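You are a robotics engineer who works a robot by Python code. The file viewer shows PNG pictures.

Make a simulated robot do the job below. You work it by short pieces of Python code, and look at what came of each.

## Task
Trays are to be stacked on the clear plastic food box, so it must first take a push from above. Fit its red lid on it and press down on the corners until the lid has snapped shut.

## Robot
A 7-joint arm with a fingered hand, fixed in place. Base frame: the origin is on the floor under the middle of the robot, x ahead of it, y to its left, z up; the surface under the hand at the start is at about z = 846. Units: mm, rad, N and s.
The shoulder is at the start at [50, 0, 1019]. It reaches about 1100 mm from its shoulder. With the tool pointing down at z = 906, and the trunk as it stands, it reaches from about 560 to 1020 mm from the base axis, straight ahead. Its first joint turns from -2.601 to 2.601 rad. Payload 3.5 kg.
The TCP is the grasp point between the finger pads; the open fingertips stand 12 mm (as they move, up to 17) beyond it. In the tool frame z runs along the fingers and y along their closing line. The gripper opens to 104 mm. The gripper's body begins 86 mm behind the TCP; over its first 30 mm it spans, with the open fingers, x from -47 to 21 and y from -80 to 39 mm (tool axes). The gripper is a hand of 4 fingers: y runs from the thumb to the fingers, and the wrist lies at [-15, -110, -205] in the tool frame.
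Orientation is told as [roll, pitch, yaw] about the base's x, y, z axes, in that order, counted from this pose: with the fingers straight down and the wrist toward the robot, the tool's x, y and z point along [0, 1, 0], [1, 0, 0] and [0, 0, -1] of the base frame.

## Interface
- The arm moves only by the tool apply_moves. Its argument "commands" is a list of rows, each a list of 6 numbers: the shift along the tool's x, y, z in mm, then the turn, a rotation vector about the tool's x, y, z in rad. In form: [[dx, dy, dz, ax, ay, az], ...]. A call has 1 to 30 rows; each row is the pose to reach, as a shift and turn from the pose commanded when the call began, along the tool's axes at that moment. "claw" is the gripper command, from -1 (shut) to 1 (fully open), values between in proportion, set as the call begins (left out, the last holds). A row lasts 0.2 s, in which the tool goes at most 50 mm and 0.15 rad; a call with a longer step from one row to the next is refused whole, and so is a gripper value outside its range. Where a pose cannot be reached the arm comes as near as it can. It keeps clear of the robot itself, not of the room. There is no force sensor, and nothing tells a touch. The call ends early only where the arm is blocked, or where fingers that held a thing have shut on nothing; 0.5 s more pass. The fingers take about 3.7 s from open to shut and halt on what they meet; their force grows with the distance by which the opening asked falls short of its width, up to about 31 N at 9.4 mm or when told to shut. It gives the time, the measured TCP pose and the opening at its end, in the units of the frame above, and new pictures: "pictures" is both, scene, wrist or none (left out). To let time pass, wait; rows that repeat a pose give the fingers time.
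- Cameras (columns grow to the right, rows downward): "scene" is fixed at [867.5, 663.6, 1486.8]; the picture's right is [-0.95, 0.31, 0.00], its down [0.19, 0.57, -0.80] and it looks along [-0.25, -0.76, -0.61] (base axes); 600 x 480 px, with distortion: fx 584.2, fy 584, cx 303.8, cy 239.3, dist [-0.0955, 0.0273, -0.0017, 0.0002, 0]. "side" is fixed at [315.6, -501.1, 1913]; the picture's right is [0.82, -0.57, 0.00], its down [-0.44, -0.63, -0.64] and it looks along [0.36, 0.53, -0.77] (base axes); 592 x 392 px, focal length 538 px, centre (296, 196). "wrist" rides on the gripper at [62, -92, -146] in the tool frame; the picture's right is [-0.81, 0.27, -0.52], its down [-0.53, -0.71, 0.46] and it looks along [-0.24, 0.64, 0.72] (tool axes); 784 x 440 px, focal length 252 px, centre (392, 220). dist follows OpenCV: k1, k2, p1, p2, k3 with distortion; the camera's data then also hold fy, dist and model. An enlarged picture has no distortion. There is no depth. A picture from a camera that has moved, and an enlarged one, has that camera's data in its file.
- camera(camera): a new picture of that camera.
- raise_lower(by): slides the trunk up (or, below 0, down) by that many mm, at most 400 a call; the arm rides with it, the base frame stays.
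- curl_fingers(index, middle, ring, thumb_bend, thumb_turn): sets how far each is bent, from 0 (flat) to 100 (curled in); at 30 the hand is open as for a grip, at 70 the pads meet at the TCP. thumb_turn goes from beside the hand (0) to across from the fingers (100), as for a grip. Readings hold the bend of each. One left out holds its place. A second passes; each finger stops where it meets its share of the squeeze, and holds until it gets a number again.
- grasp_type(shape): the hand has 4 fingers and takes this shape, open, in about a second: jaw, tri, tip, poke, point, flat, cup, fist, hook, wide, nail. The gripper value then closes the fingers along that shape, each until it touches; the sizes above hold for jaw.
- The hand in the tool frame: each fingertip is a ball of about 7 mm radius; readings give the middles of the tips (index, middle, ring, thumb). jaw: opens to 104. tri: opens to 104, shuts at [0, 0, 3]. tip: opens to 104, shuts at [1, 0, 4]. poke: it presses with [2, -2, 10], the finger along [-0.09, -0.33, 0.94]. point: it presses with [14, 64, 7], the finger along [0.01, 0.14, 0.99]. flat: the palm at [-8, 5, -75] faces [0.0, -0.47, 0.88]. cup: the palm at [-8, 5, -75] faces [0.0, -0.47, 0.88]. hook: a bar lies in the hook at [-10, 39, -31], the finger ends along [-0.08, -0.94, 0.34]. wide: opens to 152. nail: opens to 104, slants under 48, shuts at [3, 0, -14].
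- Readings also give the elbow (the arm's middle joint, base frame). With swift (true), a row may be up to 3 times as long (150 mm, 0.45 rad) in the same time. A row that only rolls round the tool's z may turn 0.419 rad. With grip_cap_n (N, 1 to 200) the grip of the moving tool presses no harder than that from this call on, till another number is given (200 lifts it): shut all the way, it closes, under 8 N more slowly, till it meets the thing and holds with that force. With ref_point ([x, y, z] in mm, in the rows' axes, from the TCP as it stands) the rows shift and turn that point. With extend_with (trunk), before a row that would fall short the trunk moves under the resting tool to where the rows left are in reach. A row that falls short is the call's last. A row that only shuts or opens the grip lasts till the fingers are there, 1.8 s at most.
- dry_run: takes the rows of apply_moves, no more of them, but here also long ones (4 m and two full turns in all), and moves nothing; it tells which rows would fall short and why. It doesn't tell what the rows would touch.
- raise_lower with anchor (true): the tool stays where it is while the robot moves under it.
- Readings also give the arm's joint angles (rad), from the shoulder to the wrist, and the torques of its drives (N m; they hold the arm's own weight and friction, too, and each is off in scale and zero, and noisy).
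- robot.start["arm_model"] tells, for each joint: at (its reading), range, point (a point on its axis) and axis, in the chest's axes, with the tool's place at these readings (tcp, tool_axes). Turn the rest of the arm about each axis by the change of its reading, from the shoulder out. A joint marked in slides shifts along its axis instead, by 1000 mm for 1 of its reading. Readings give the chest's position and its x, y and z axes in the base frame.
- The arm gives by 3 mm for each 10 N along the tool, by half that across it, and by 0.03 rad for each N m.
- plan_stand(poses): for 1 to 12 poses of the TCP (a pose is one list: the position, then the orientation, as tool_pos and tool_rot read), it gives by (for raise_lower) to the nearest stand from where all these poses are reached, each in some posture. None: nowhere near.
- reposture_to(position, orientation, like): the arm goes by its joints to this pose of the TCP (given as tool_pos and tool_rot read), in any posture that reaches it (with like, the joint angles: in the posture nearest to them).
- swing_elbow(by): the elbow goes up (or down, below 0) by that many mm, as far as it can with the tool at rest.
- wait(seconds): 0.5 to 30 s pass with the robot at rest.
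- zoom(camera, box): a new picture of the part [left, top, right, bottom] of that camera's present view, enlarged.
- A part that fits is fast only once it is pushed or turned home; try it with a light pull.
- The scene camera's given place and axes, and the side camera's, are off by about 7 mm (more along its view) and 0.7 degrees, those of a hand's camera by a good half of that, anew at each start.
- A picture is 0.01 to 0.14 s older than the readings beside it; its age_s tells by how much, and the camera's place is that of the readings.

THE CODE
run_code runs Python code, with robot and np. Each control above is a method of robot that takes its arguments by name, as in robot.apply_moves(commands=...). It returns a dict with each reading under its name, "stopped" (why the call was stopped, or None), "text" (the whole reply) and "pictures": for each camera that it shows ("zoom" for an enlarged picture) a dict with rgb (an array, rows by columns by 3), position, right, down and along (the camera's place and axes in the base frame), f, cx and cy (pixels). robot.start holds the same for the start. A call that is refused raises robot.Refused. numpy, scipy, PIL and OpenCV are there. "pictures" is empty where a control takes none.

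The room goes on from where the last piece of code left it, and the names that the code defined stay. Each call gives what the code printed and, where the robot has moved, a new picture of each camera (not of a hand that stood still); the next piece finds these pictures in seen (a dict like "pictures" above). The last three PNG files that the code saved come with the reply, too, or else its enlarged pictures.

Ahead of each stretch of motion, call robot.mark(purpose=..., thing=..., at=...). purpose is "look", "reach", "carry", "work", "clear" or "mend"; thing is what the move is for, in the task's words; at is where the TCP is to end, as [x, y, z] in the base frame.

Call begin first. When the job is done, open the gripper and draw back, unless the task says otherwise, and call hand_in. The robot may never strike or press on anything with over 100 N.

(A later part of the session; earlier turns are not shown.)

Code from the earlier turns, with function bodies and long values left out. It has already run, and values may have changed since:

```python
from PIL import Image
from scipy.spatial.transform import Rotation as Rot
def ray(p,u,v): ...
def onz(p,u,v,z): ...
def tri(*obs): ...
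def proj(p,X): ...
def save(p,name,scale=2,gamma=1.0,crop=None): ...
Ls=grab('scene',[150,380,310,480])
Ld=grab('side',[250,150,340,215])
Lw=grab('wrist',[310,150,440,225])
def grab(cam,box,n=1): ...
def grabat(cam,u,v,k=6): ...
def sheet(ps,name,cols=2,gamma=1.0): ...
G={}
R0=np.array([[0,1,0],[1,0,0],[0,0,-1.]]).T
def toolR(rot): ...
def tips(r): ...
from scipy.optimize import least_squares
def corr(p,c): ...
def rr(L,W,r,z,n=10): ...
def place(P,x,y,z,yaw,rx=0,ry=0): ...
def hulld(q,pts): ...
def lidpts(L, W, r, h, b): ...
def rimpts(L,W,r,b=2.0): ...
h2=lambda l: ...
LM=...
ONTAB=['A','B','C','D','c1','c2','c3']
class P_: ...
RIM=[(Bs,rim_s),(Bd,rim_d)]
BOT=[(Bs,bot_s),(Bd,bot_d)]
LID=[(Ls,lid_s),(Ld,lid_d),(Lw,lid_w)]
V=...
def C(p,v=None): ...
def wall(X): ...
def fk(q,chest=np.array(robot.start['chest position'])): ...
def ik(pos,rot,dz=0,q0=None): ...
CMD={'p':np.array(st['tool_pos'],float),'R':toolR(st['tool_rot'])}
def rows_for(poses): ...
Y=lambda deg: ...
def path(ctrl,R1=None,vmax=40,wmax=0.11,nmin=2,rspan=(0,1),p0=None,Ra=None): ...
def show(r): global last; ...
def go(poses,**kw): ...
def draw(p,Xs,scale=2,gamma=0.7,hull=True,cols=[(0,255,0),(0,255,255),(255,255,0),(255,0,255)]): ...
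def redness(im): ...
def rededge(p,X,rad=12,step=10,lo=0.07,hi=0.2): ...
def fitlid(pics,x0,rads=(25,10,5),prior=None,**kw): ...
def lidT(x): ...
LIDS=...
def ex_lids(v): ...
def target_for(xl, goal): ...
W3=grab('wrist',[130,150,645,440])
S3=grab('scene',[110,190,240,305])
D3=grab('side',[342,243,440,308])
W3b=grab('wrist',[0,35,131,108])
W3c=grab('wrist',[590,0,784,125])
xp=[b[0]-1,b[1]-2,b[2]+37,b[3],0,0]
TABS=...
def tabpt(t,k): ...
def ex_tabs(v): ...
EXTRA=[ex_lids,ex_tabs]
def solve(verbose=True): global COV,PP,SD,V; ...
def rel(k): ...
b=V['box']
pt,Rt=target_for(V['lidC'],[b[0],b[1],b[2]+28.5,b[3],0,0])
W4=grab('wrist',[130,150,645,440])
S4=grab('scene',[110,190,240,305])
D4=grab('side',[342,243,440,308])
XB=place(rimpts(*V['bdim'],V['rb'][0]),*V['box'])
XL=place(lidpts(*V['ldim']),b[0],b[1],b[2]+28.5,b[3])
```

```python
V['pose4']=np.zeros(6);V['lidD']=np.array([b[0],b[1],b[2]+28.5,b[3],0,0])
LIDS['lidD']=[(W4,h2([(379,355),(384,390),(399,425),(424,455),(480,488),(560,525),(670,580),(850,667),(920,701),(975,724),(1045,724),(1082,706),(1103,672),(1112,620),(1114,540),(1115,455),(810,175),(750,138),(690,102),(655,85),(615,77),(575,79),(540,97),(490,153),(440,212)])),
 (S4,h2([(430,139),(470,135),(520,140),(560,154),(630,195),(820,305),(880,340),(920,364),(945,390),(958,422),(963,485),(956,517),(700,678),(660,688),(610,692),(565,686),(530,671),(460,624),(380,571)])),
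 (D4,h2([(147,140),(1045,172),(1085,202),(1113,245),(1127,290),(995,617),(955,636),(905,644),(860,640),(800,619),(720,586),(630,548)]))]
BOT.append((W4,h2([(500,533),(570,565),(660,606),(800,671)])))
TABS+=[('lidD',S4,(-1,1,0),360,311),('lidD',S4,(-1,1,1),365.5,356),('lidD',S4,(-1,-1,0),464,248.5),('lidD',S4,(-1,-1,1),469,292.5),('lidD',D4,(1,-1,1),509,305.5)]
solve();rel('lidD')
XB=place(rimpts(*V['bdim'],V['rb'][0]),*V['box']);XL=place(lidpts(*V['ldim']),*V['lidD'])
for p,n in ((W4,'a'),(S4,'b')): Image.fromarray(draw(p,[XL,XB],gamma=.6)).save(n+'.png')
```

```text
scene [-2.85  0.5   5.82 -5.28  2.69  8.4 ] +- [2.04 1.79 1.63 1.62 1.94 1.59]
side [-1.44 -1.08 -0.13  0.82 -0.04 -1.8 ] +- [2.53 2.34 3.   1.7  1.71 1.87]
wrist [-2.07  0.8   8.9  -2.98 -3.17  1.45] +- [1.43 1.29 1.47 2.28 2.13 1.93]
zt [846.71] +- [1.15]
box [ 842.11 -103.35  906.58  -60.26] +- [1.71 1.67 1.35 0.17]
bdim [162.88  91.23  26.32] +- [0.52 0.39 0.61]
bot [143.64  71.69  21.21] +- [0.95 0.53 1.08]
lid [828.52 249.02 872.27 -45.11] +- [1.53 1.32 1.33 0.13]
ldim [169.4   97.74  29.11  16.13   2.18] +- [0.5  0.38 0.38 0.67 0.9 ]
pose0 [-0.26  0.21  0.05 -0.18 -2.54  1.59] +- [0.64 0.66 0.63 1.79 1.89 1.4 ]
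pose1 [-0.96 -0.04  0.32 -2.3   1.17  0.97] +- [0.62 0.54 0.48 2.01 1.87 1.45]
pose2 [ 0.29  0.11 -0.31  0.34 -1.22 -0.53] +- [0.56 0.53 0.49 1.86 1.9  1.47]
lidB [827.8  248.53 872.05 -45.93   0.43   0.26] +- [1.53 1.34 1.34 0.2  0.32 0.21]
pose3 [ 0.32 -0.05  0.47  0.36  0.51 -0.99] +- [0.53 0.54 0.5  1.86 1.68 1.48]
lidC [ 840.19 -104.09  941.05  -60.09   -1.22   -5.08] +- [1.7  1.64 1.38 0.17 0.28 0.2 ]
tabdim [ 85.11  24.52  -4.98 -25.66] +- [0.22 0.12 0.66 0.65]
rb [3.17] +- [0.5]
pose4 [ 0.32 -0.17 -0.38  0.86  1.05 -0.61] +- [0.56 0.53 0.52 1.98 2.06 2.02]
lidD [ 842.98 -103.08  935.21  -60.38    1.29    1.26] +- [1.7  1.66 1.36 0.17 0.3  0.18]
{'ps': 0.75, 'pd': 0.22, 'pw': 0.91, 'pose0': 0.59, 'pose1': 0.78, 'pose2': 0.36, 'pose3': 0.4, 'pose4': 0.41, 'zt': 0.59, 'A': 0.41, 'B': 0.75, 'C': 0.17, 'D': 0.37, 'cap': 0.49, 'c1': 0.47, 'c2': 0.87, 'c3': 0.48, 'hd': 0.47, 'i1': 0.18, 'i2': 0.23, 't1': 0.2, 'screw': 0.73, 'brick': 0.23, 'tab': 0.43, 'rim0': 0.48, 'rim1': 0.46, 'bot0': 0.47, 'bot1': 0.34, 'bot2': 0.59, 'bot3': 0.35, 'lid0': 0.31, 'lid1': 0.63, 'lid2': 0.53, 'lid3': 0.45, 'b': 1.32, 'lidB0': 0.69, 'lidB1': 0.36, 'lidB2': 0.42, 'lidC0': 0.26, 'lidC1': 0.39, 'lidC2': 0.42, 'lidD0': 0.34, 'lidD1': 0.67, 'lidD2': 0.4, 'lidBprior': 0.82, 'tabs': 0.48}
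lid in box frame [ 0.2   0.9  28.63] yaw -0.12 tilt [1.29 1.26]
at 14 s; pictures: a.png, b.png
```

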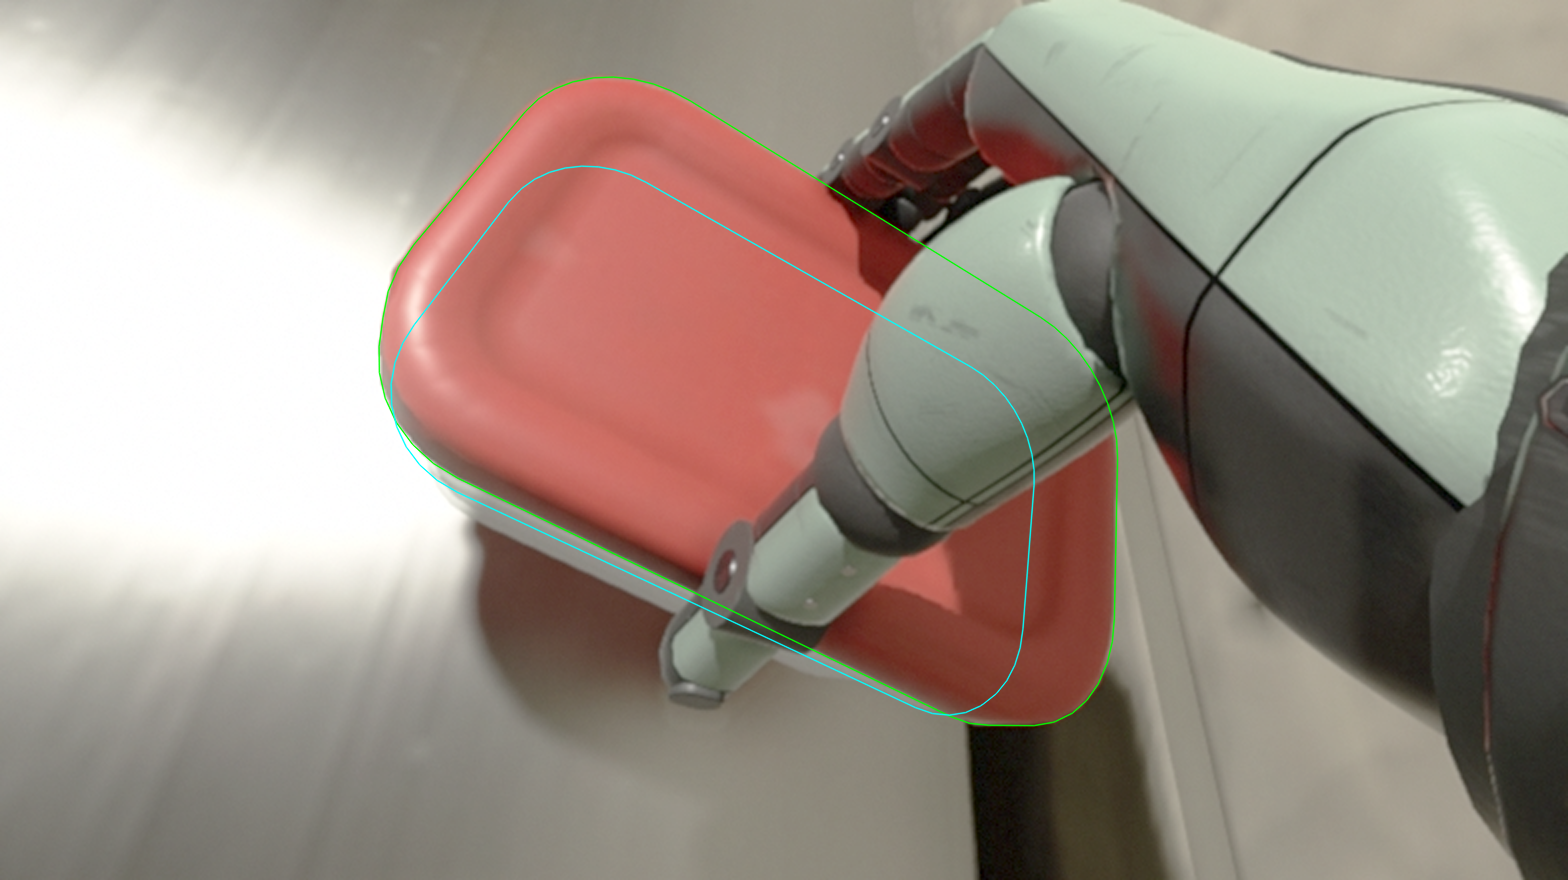

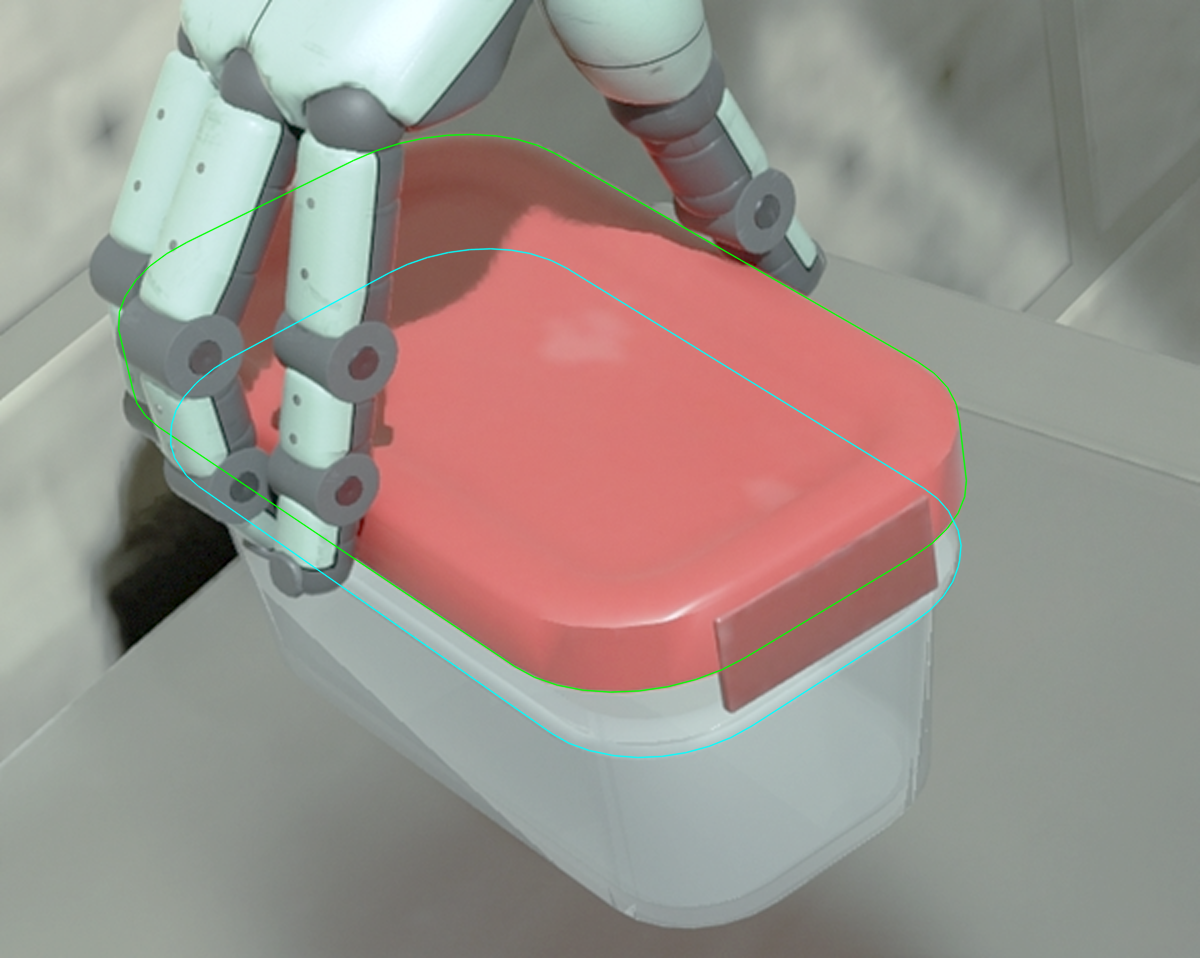

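```python
b=V['box']
pt,Rt=target_for(V['lidD'],[b[0],b[1],b[2]+12,b[3],0,0])
print(pt,Rot.from_matrix(Rt@R0.T).as_euler('xyz',degrees=True))
robot.mark(purpose='carry',thing='red lid',at=[float(x) for x in pt])
r=go(path([pt+[0,0,14],pt],Rt,vmax=4,wmax=0.04,nmin=4,rspan=(0,.3)))
r5=last
def three(tag):
    W=grab('wrist',[130,150,645,440]);W['pose']='pose'+tag
    S_=grab('scene',[110,190,240,305]);D=grab('side',[342,243,440,308])
    for p,n in ((W,'a'),(S_,'b'),(D,'c')): save(p,n+'.png',2,.6)
    return W,S_,D
W5,S5,D5=three('5')
```

```text
[842.65 -99.21 914.73] [ 3.82 -0.03 30.56]
stopped None
time_s 15.3
tool_pos [843.2, -100.5, 917.9]
tool_rot [0.069, 0.006, 0.533]
grip_width 96.2
bend [32.0, 36.0, 36.0, 16.0, 98.0]
fingertips [[6.0, 56.3, 3.6], [-10.9, 52.0, 4.4], [-28.2, 51.8, -0.1], [0.5, -59.5, 0.7]]
joint angles [0.25, 1.71, 0.171, 0.171, 0.499, -1.299, -0.792]
joint torques [1.11, 15.04, 2.5, 1.68, 0.29, 0.03, 0.54]
chest position [-0.5, -0.6, 1018.3]
meas-cmd [ 0.55 -1.29  3.17] mrad [-1.39  6.83 -0.46]
at 15 s; pictures: scene, wrist, side, a.png, b.png, c.png
```

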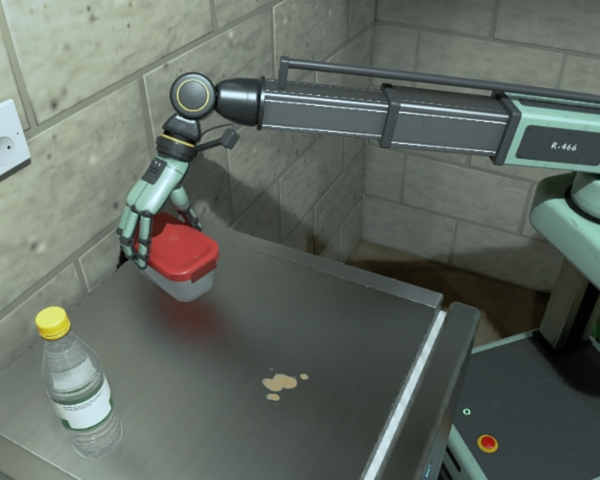

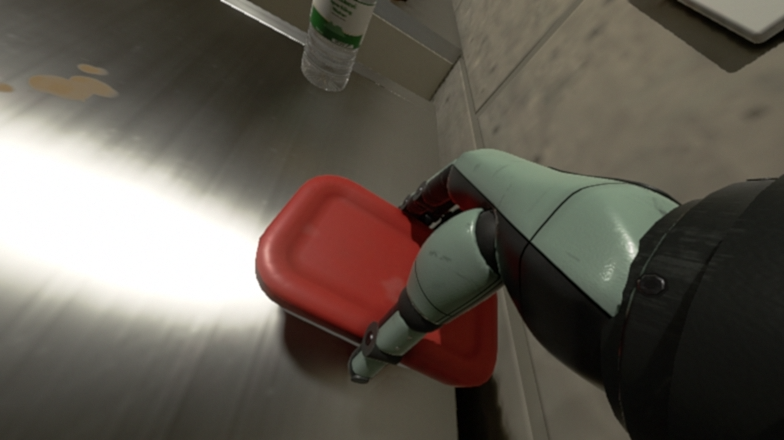

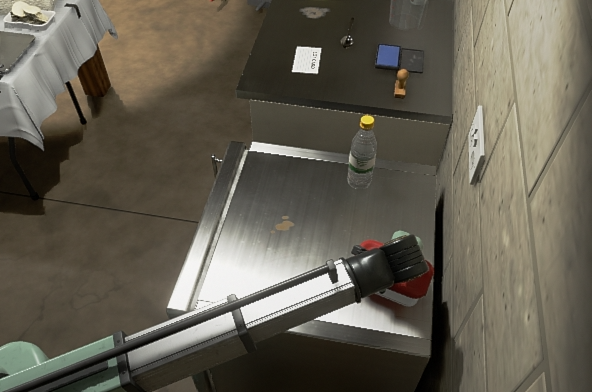

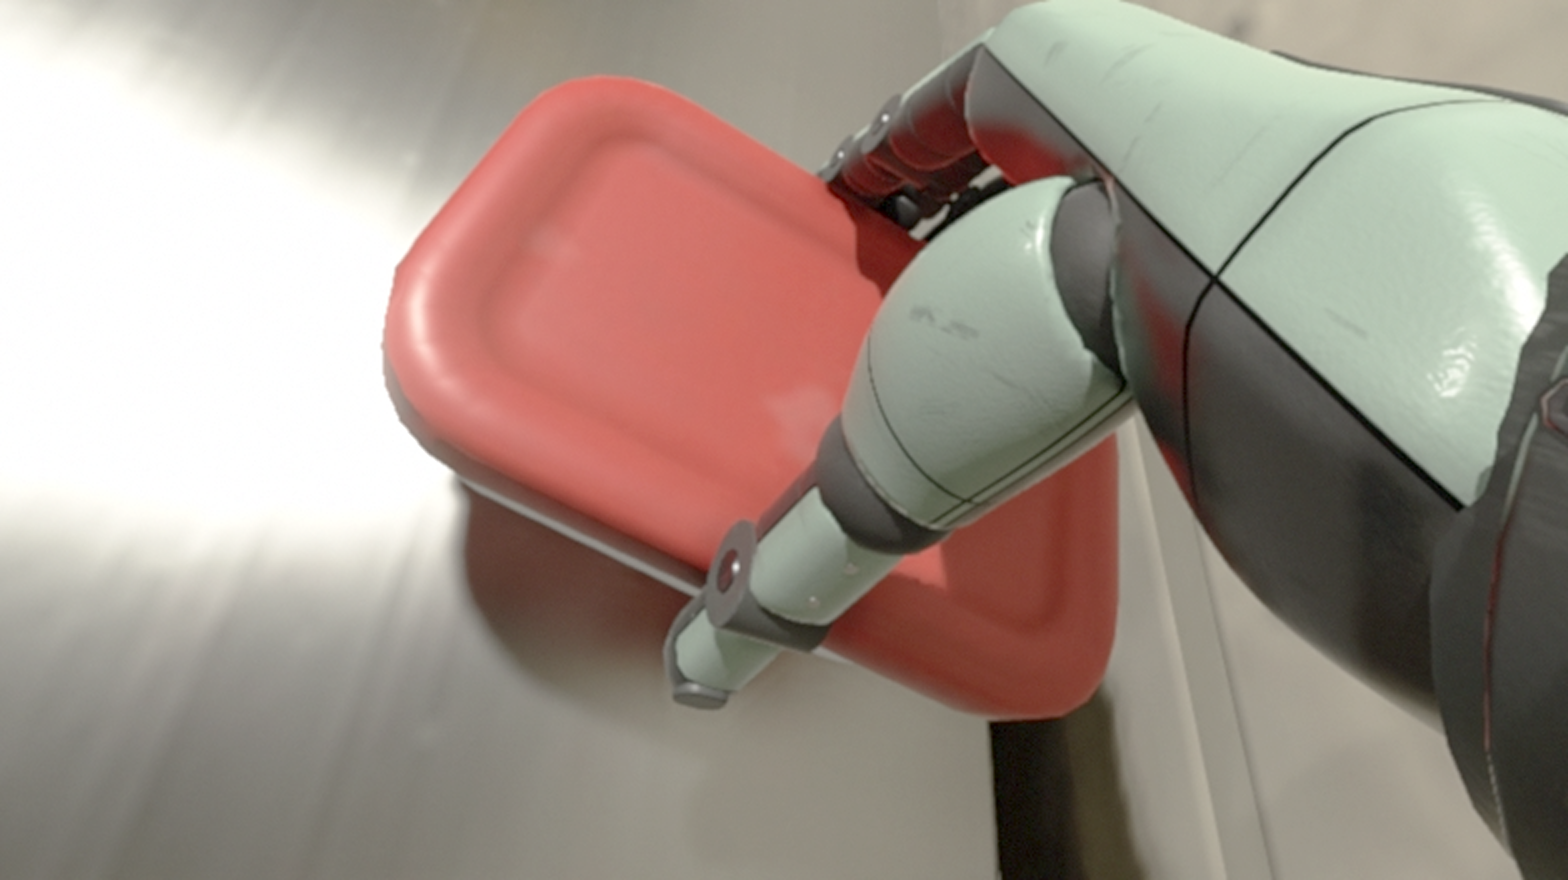

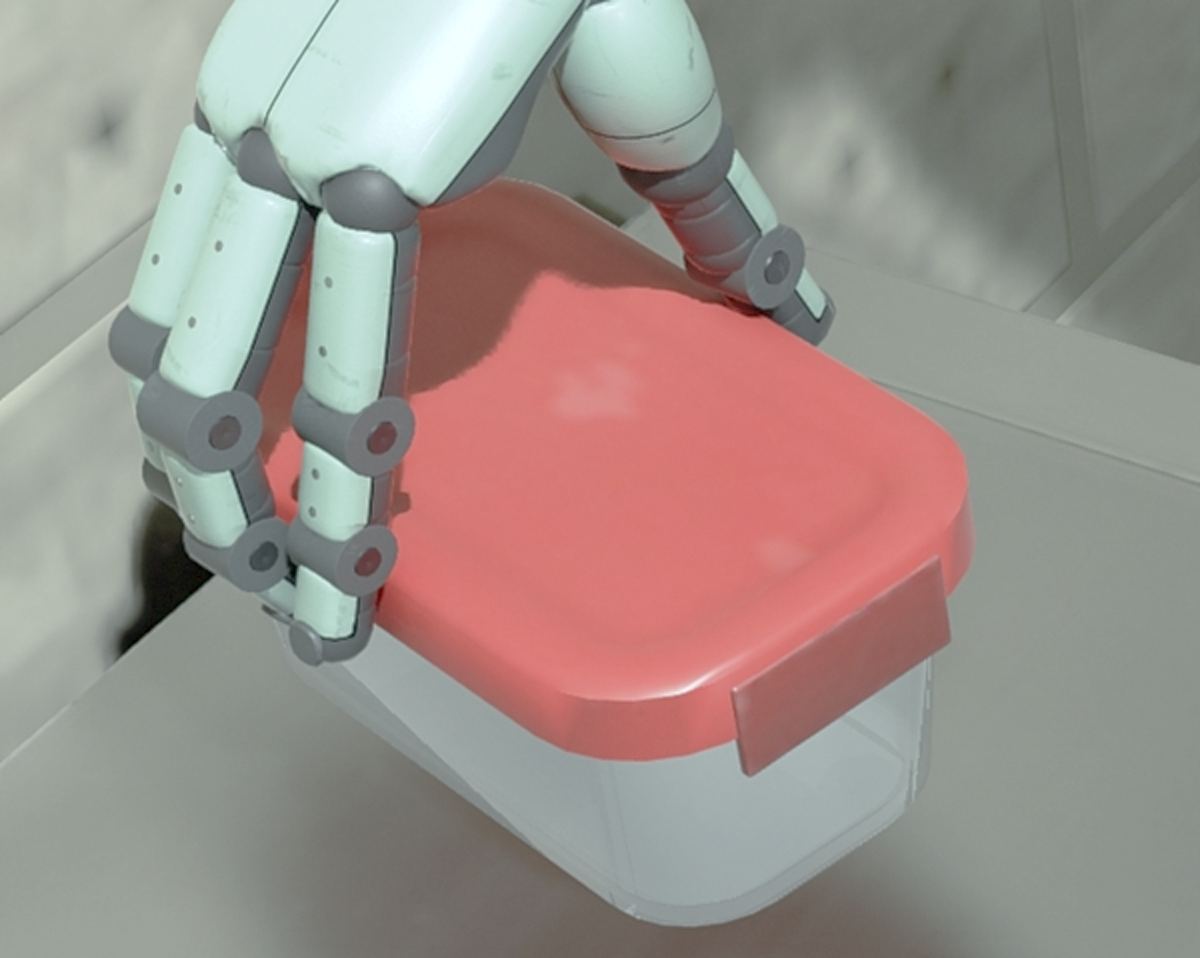

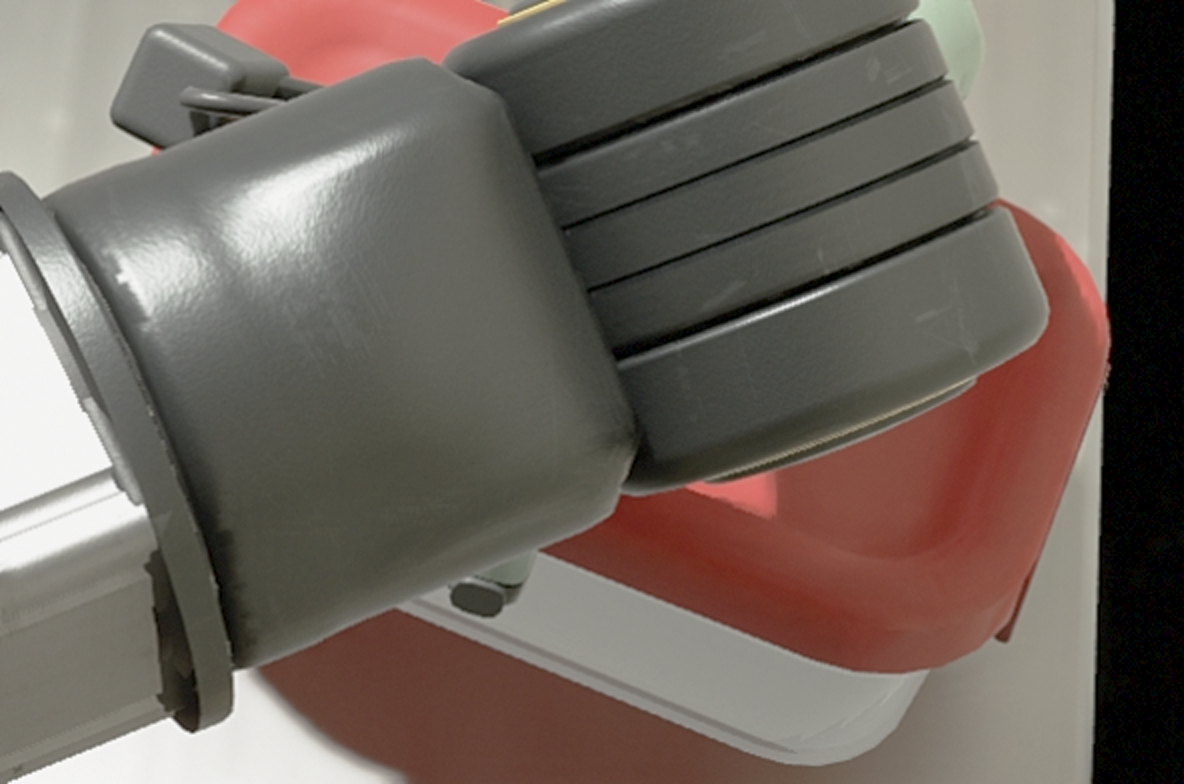

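```python
V['pose5']=np.zeros(6);V['lidE']=np.array([b[0],b[1],b[2]+15,b[3],0,0])
LIDS['lidE']=[(W5,h2([(382,350),(387,388),(403,424),(427,452),(480,484),(560,522),(680,579),(860,665),(920,694),(985,720),(1050,720),(1086,702),(1106,668),(1116,615),(1117,540),(1117,450),(810,172),(750,136),(690,101),(655,84),(615,75),(578,77),(542,94),(490,151),(440,210)])),
 (S5,h2([(520,180),(560,194),(620,229),(680,265),(835,358),(885,389),(925,414),(950,438),(966,470),(974,535),(967,572),(715,745),(675,757),(630,760),(585,756),(545,740),(470,689),(395,637)])),
 (D5,h2([(225,15),(490,5),(1020,206),(1060,234),(1092,272),(1107,315),(980,645),(940,666),(885,673),(840,669),(780,647),(700,613),(620,580),(560,556)]))]
TABS+=[('lidE',S5,(-1,1,0),368,346),('lidE',S5,(-1,1,1),374.5,388.5),('lidE',S5,(-1,-1,0),470,278.5),('lidE',S5,(-1,-1,1),475.5,320),('lidE',D5,(1,-1,1),503,321)]
solve(False);rel('lidE');print(V['box'],V['ldim'],V['tabdim'],V['zt'])
XB=place(rimpts(*V['bdim'],V['rb'][0]),*V['box']);XL=place(lidpts(*V['ldim']),*V['lidE']);XF=place(rimpts(*V['bot']),V['box'][0],V['box'][1],V['zt'][0]+4,V['box'][3])
for p,n in ((D5,'a'),(S5,'b')): Image.fromarray(draw(p,[XL,XB,XF],gamma=.6)).save(n+'.png')
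```

```text
lid in box frame [-0.47  1.   15.1 ] yaw 0.14 tilt [-1.25 -0.12]
[ 841.88 -103.03  906.53  -60.27] [169.26  97.65  29.03  15.85   1.81] [ 85.09  24.52  -4.76 -25.42] [846.77]
at 15 s; pictures: a.png, b.png
```

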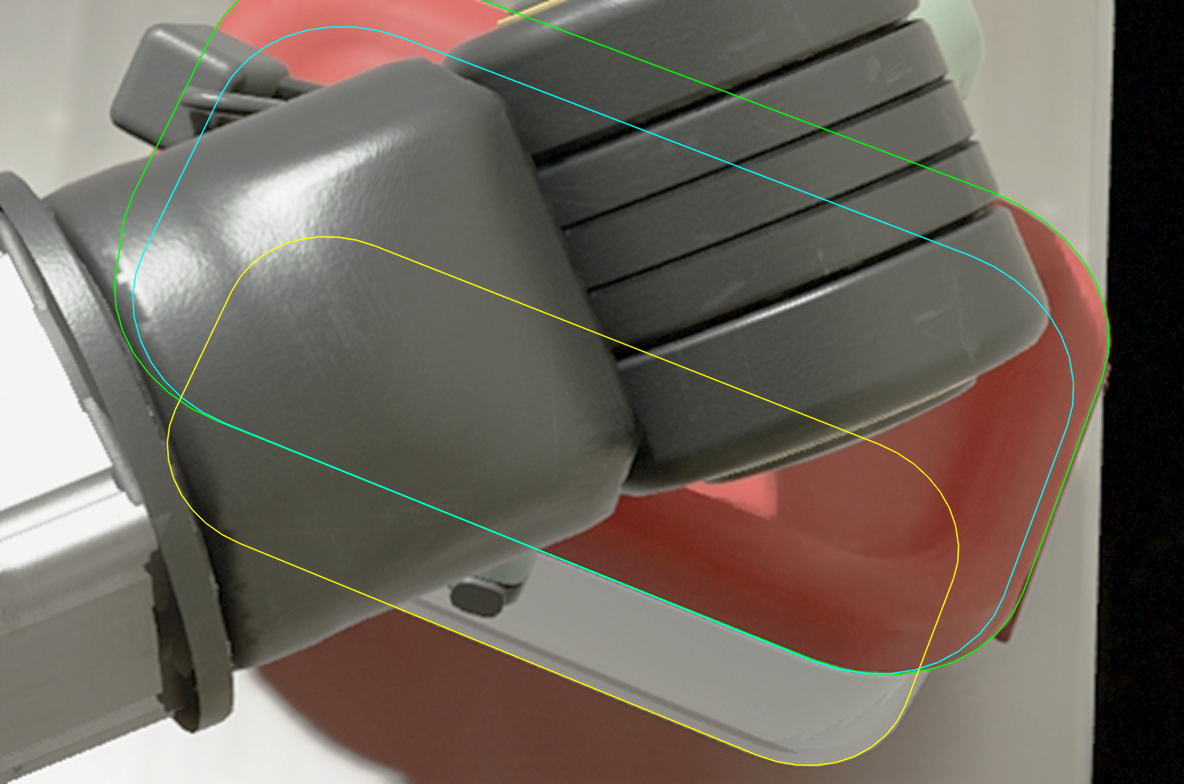

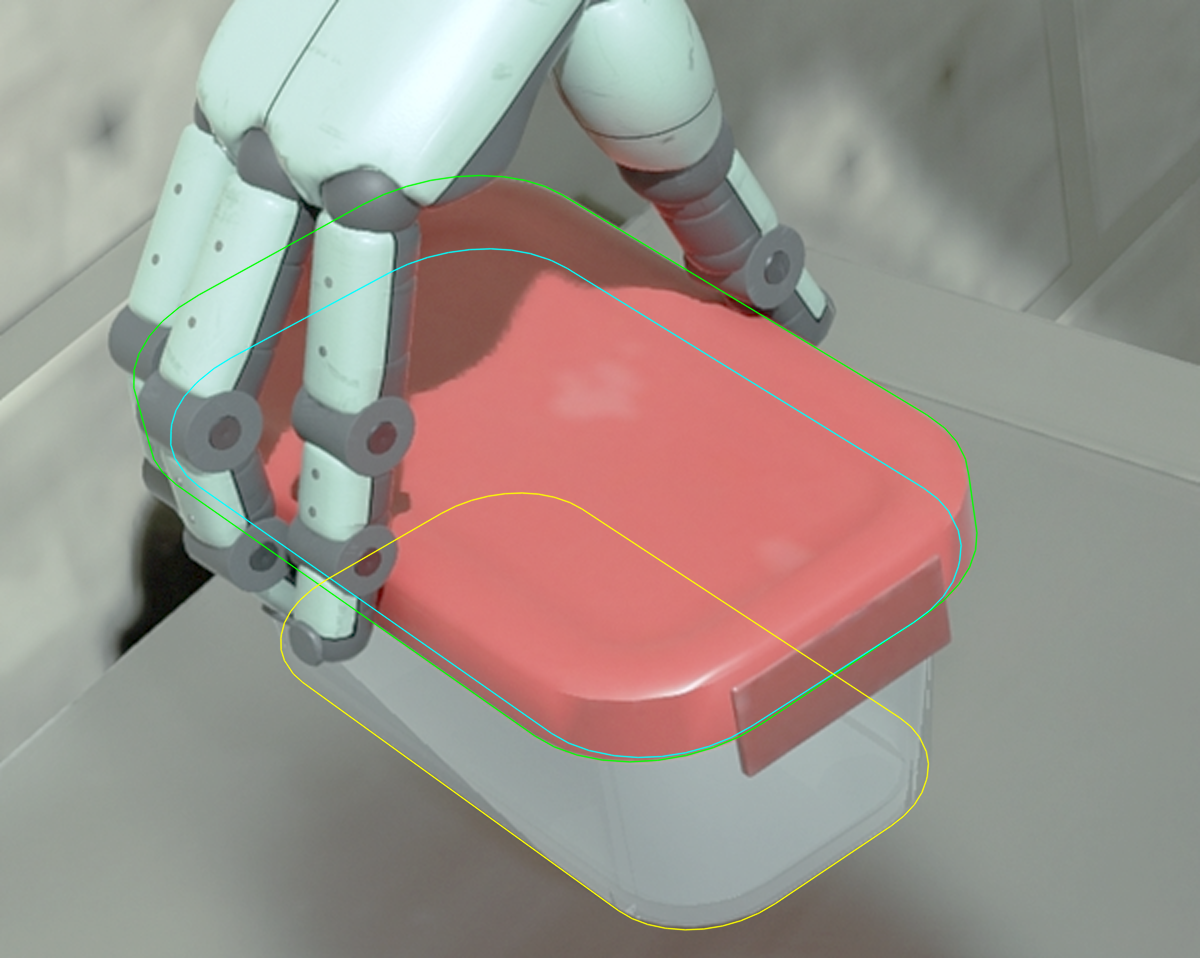

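```python
W5z=grab('wrist',[245,285,376,358]);W5z['pose']='pose5'
W5y=grab('wrist',[375,330,506,403]);W5y['pose']='pose5'
BOT.append((W5,h2([(500,502),(600,551),(690,595),(835,661)])))
solve(False);rel('lidE')
XB=place(rimpts(*V['bdim'],V['rb'][0]),*V['box']);XL=place(lidpts(*V['ldim']),*V['lidE']);XF=place(rimpts(*V['bot']),V['box'][0],V['box'][1],V['zt'][0]+4,V['box'][3])
Image.fromarray(draw(W5z,[XL,XB,XF],gamma=.5)).save('a.png');save(W5z,'b.png',2,.5);save(W5y,'c.png',2,.5)
J=np.zeros((3,PP.n));Rb=Rot.from_euler('z',-V['box'][3],degrees=True).as_matrix()
i=PP.idx['lidE'].start;j=PP.idx['box'].start;J[:,i:i+3]=Rb;J[:,j:j+3]=-Rb
print(np.sqrt(np.diag(J@COV@J.T)),SD['lidE'])
```

```text
lid in box frame [-0.49  1.04 15.16] yaw 0.14 tilt [-1.24 -0.08]
[0.23 0.18 0.78] [1.65 1.59 1.38 0.17 0.29 0.18]
at 15 s; pictures: a.png, b.png, c.png
```

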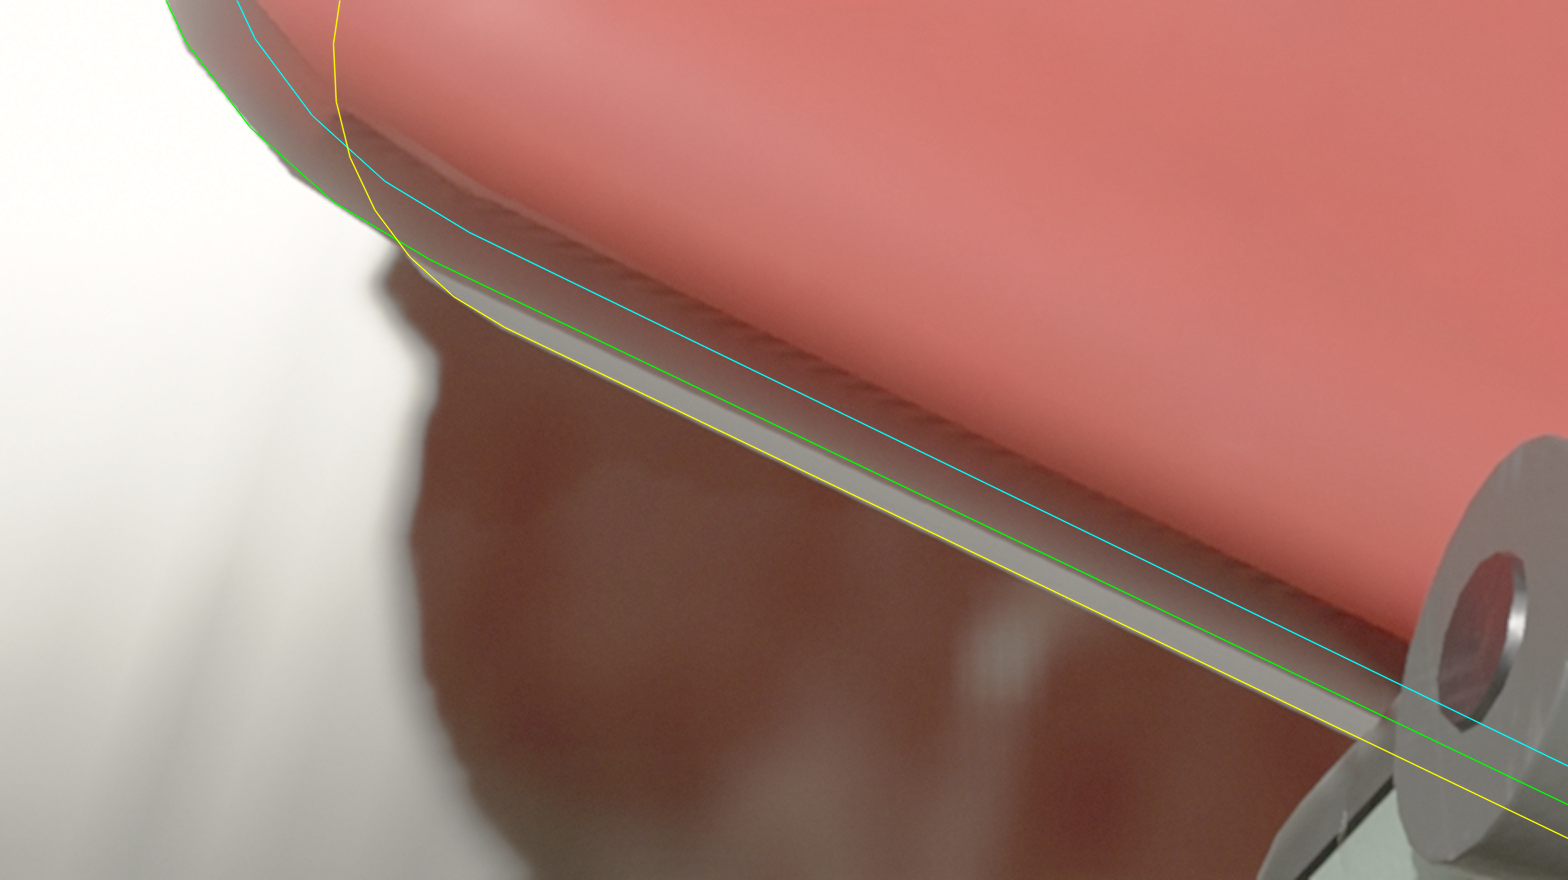

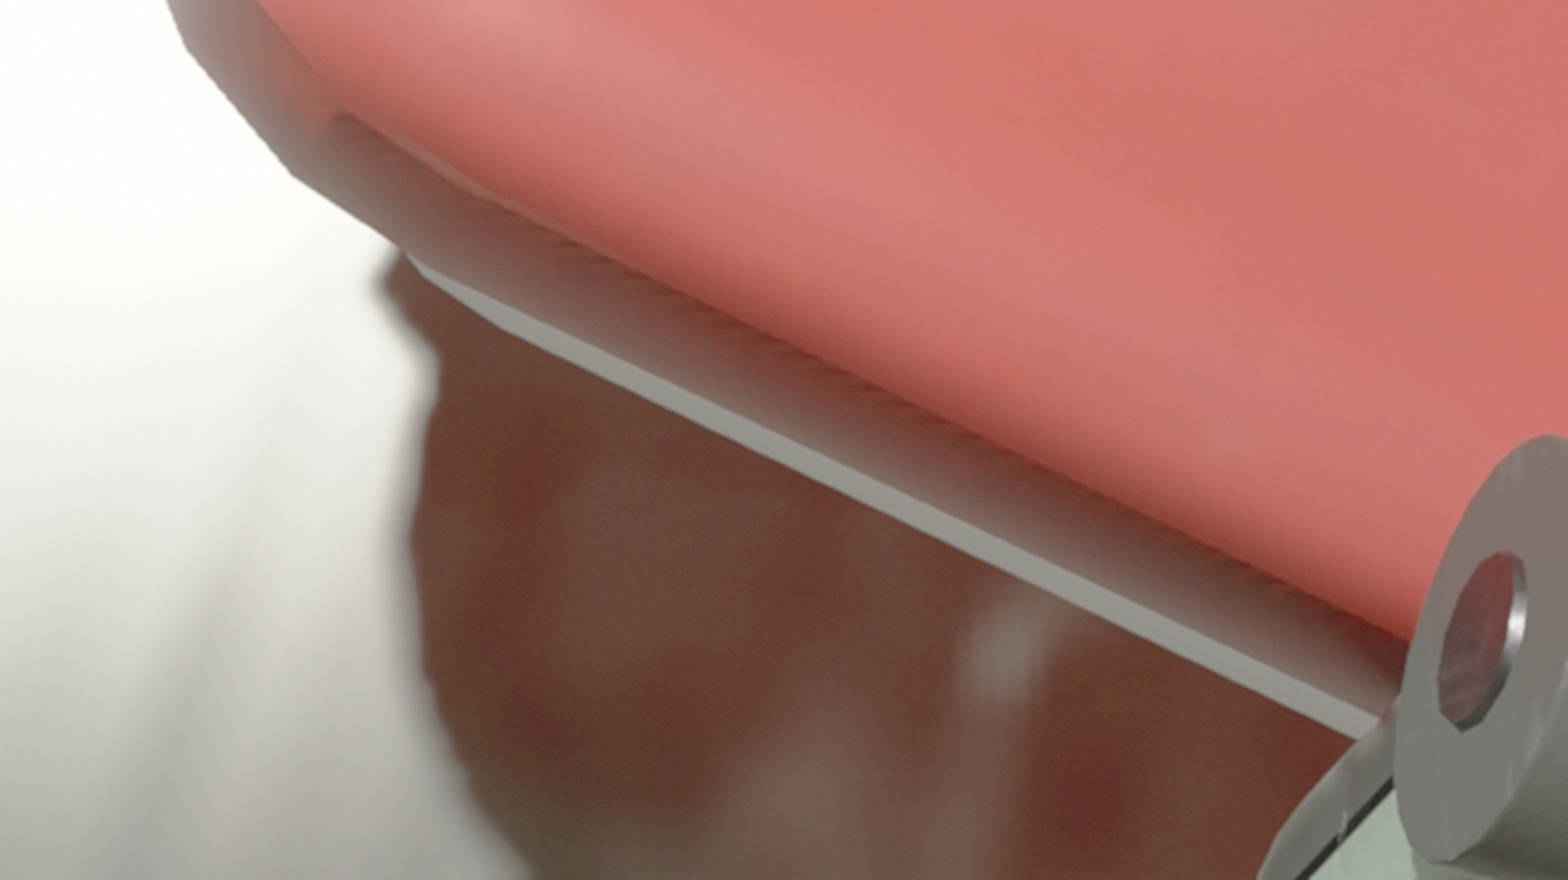

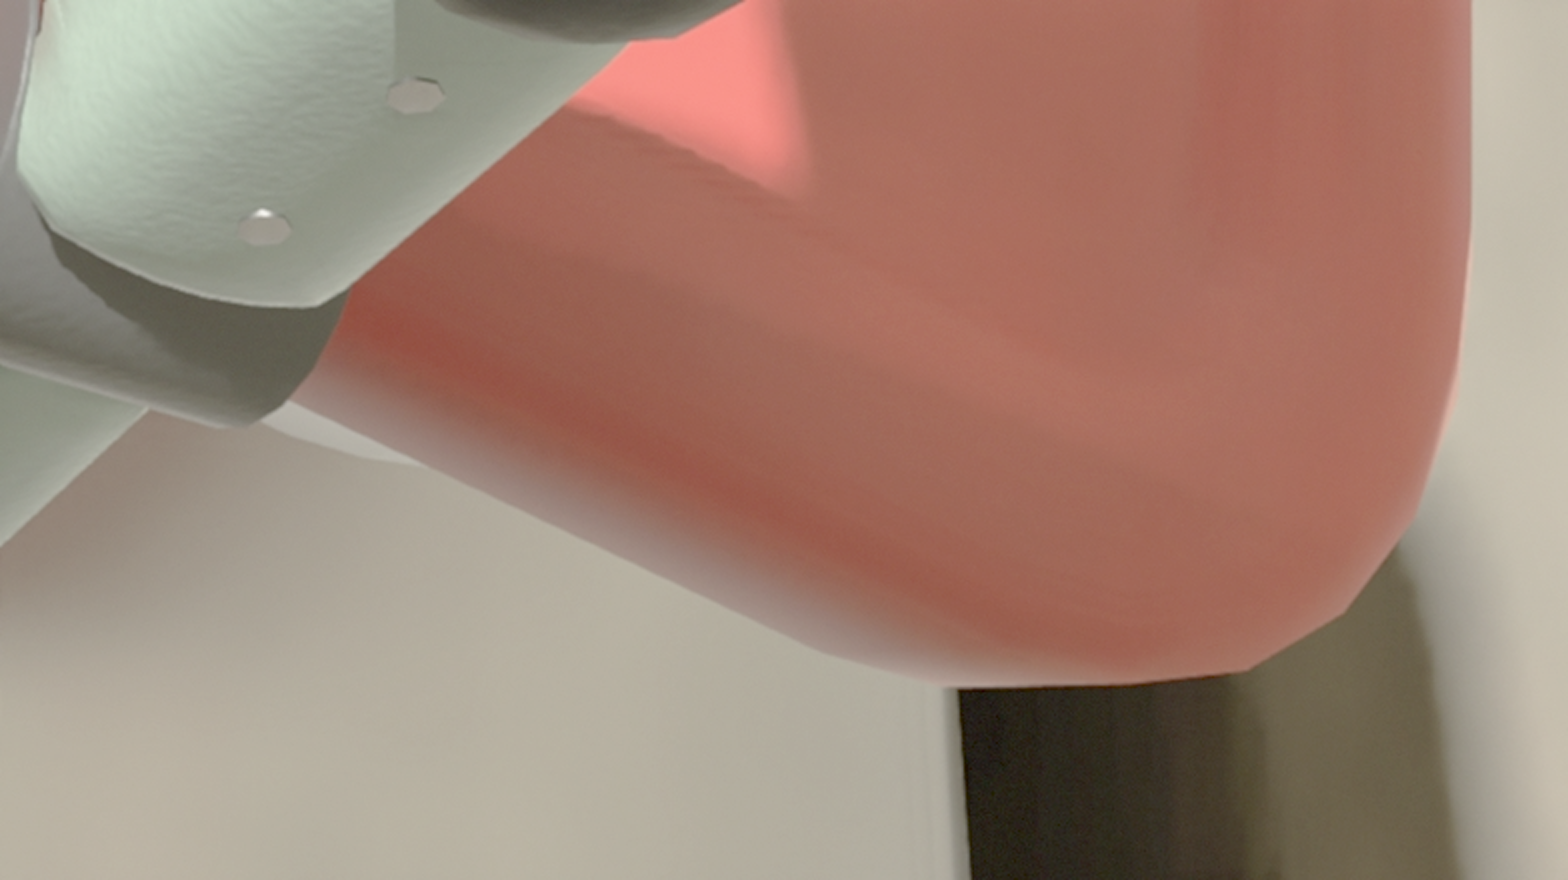

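```python
b=V['box'];Rb=Rot.from_euler('z',b[3],degrees=True)
dR=Rot.from_rotvec(Rb.apply([np.radians(1.0),0,0])).as_matrix()
sh=Rb.apply([0.4,-1.2,0]);p0=CMD['p'].copy();Rt=dR@CMD['R']
Rh=Rot.from_rotvec(Rb.apply([np.radians(0.5),0,0])).as_matrix()@CMD['R']
robot.mark(purpose='carry',thing='red lid',at=[float(x) for x in p0+sh+[0,0,-1]])
r=go([(p0+0.3*sh+[0,0,2.5],Rh),(p0+sh+[0,0,3.2],Rt),(p0+sh+[0,0,1.2],Rt),(p0+sh+[0,0,-1],Rt)])
r6=last
W6,S6,D6=three('6')
```

```text
stopped None
time_s 16.3
tool_pos [840.6, -100.5, 917.8]
tool_rot [0.063, -0.007, 0.532]
grip_width 96.3
bend [32.0, 36.0, 36.0, 16.0, 98.0]
fingertips [[6.0, 56.3, 3.6], [-10.9, 52.0, 4.4], [-28.2, 51.8, -0.1], [0.5, -59.5, 0.7]]
joint angles [0.253, 1.709, 0.169, 0.169, 0.508, -1.288, -0.803]
joint torques [2.22, 13.15, 2.8, 1.77, 0.14, 0.11, 0.42]
chest position [0.2, 0.0, 1016.9]
meas-cmd [-1.2  -0.34  4.07] mrad [-8.59  7.75 -1.5 ]
at 16 s; pictures: scene, wrist, side, a.png, b.png, c.png
```

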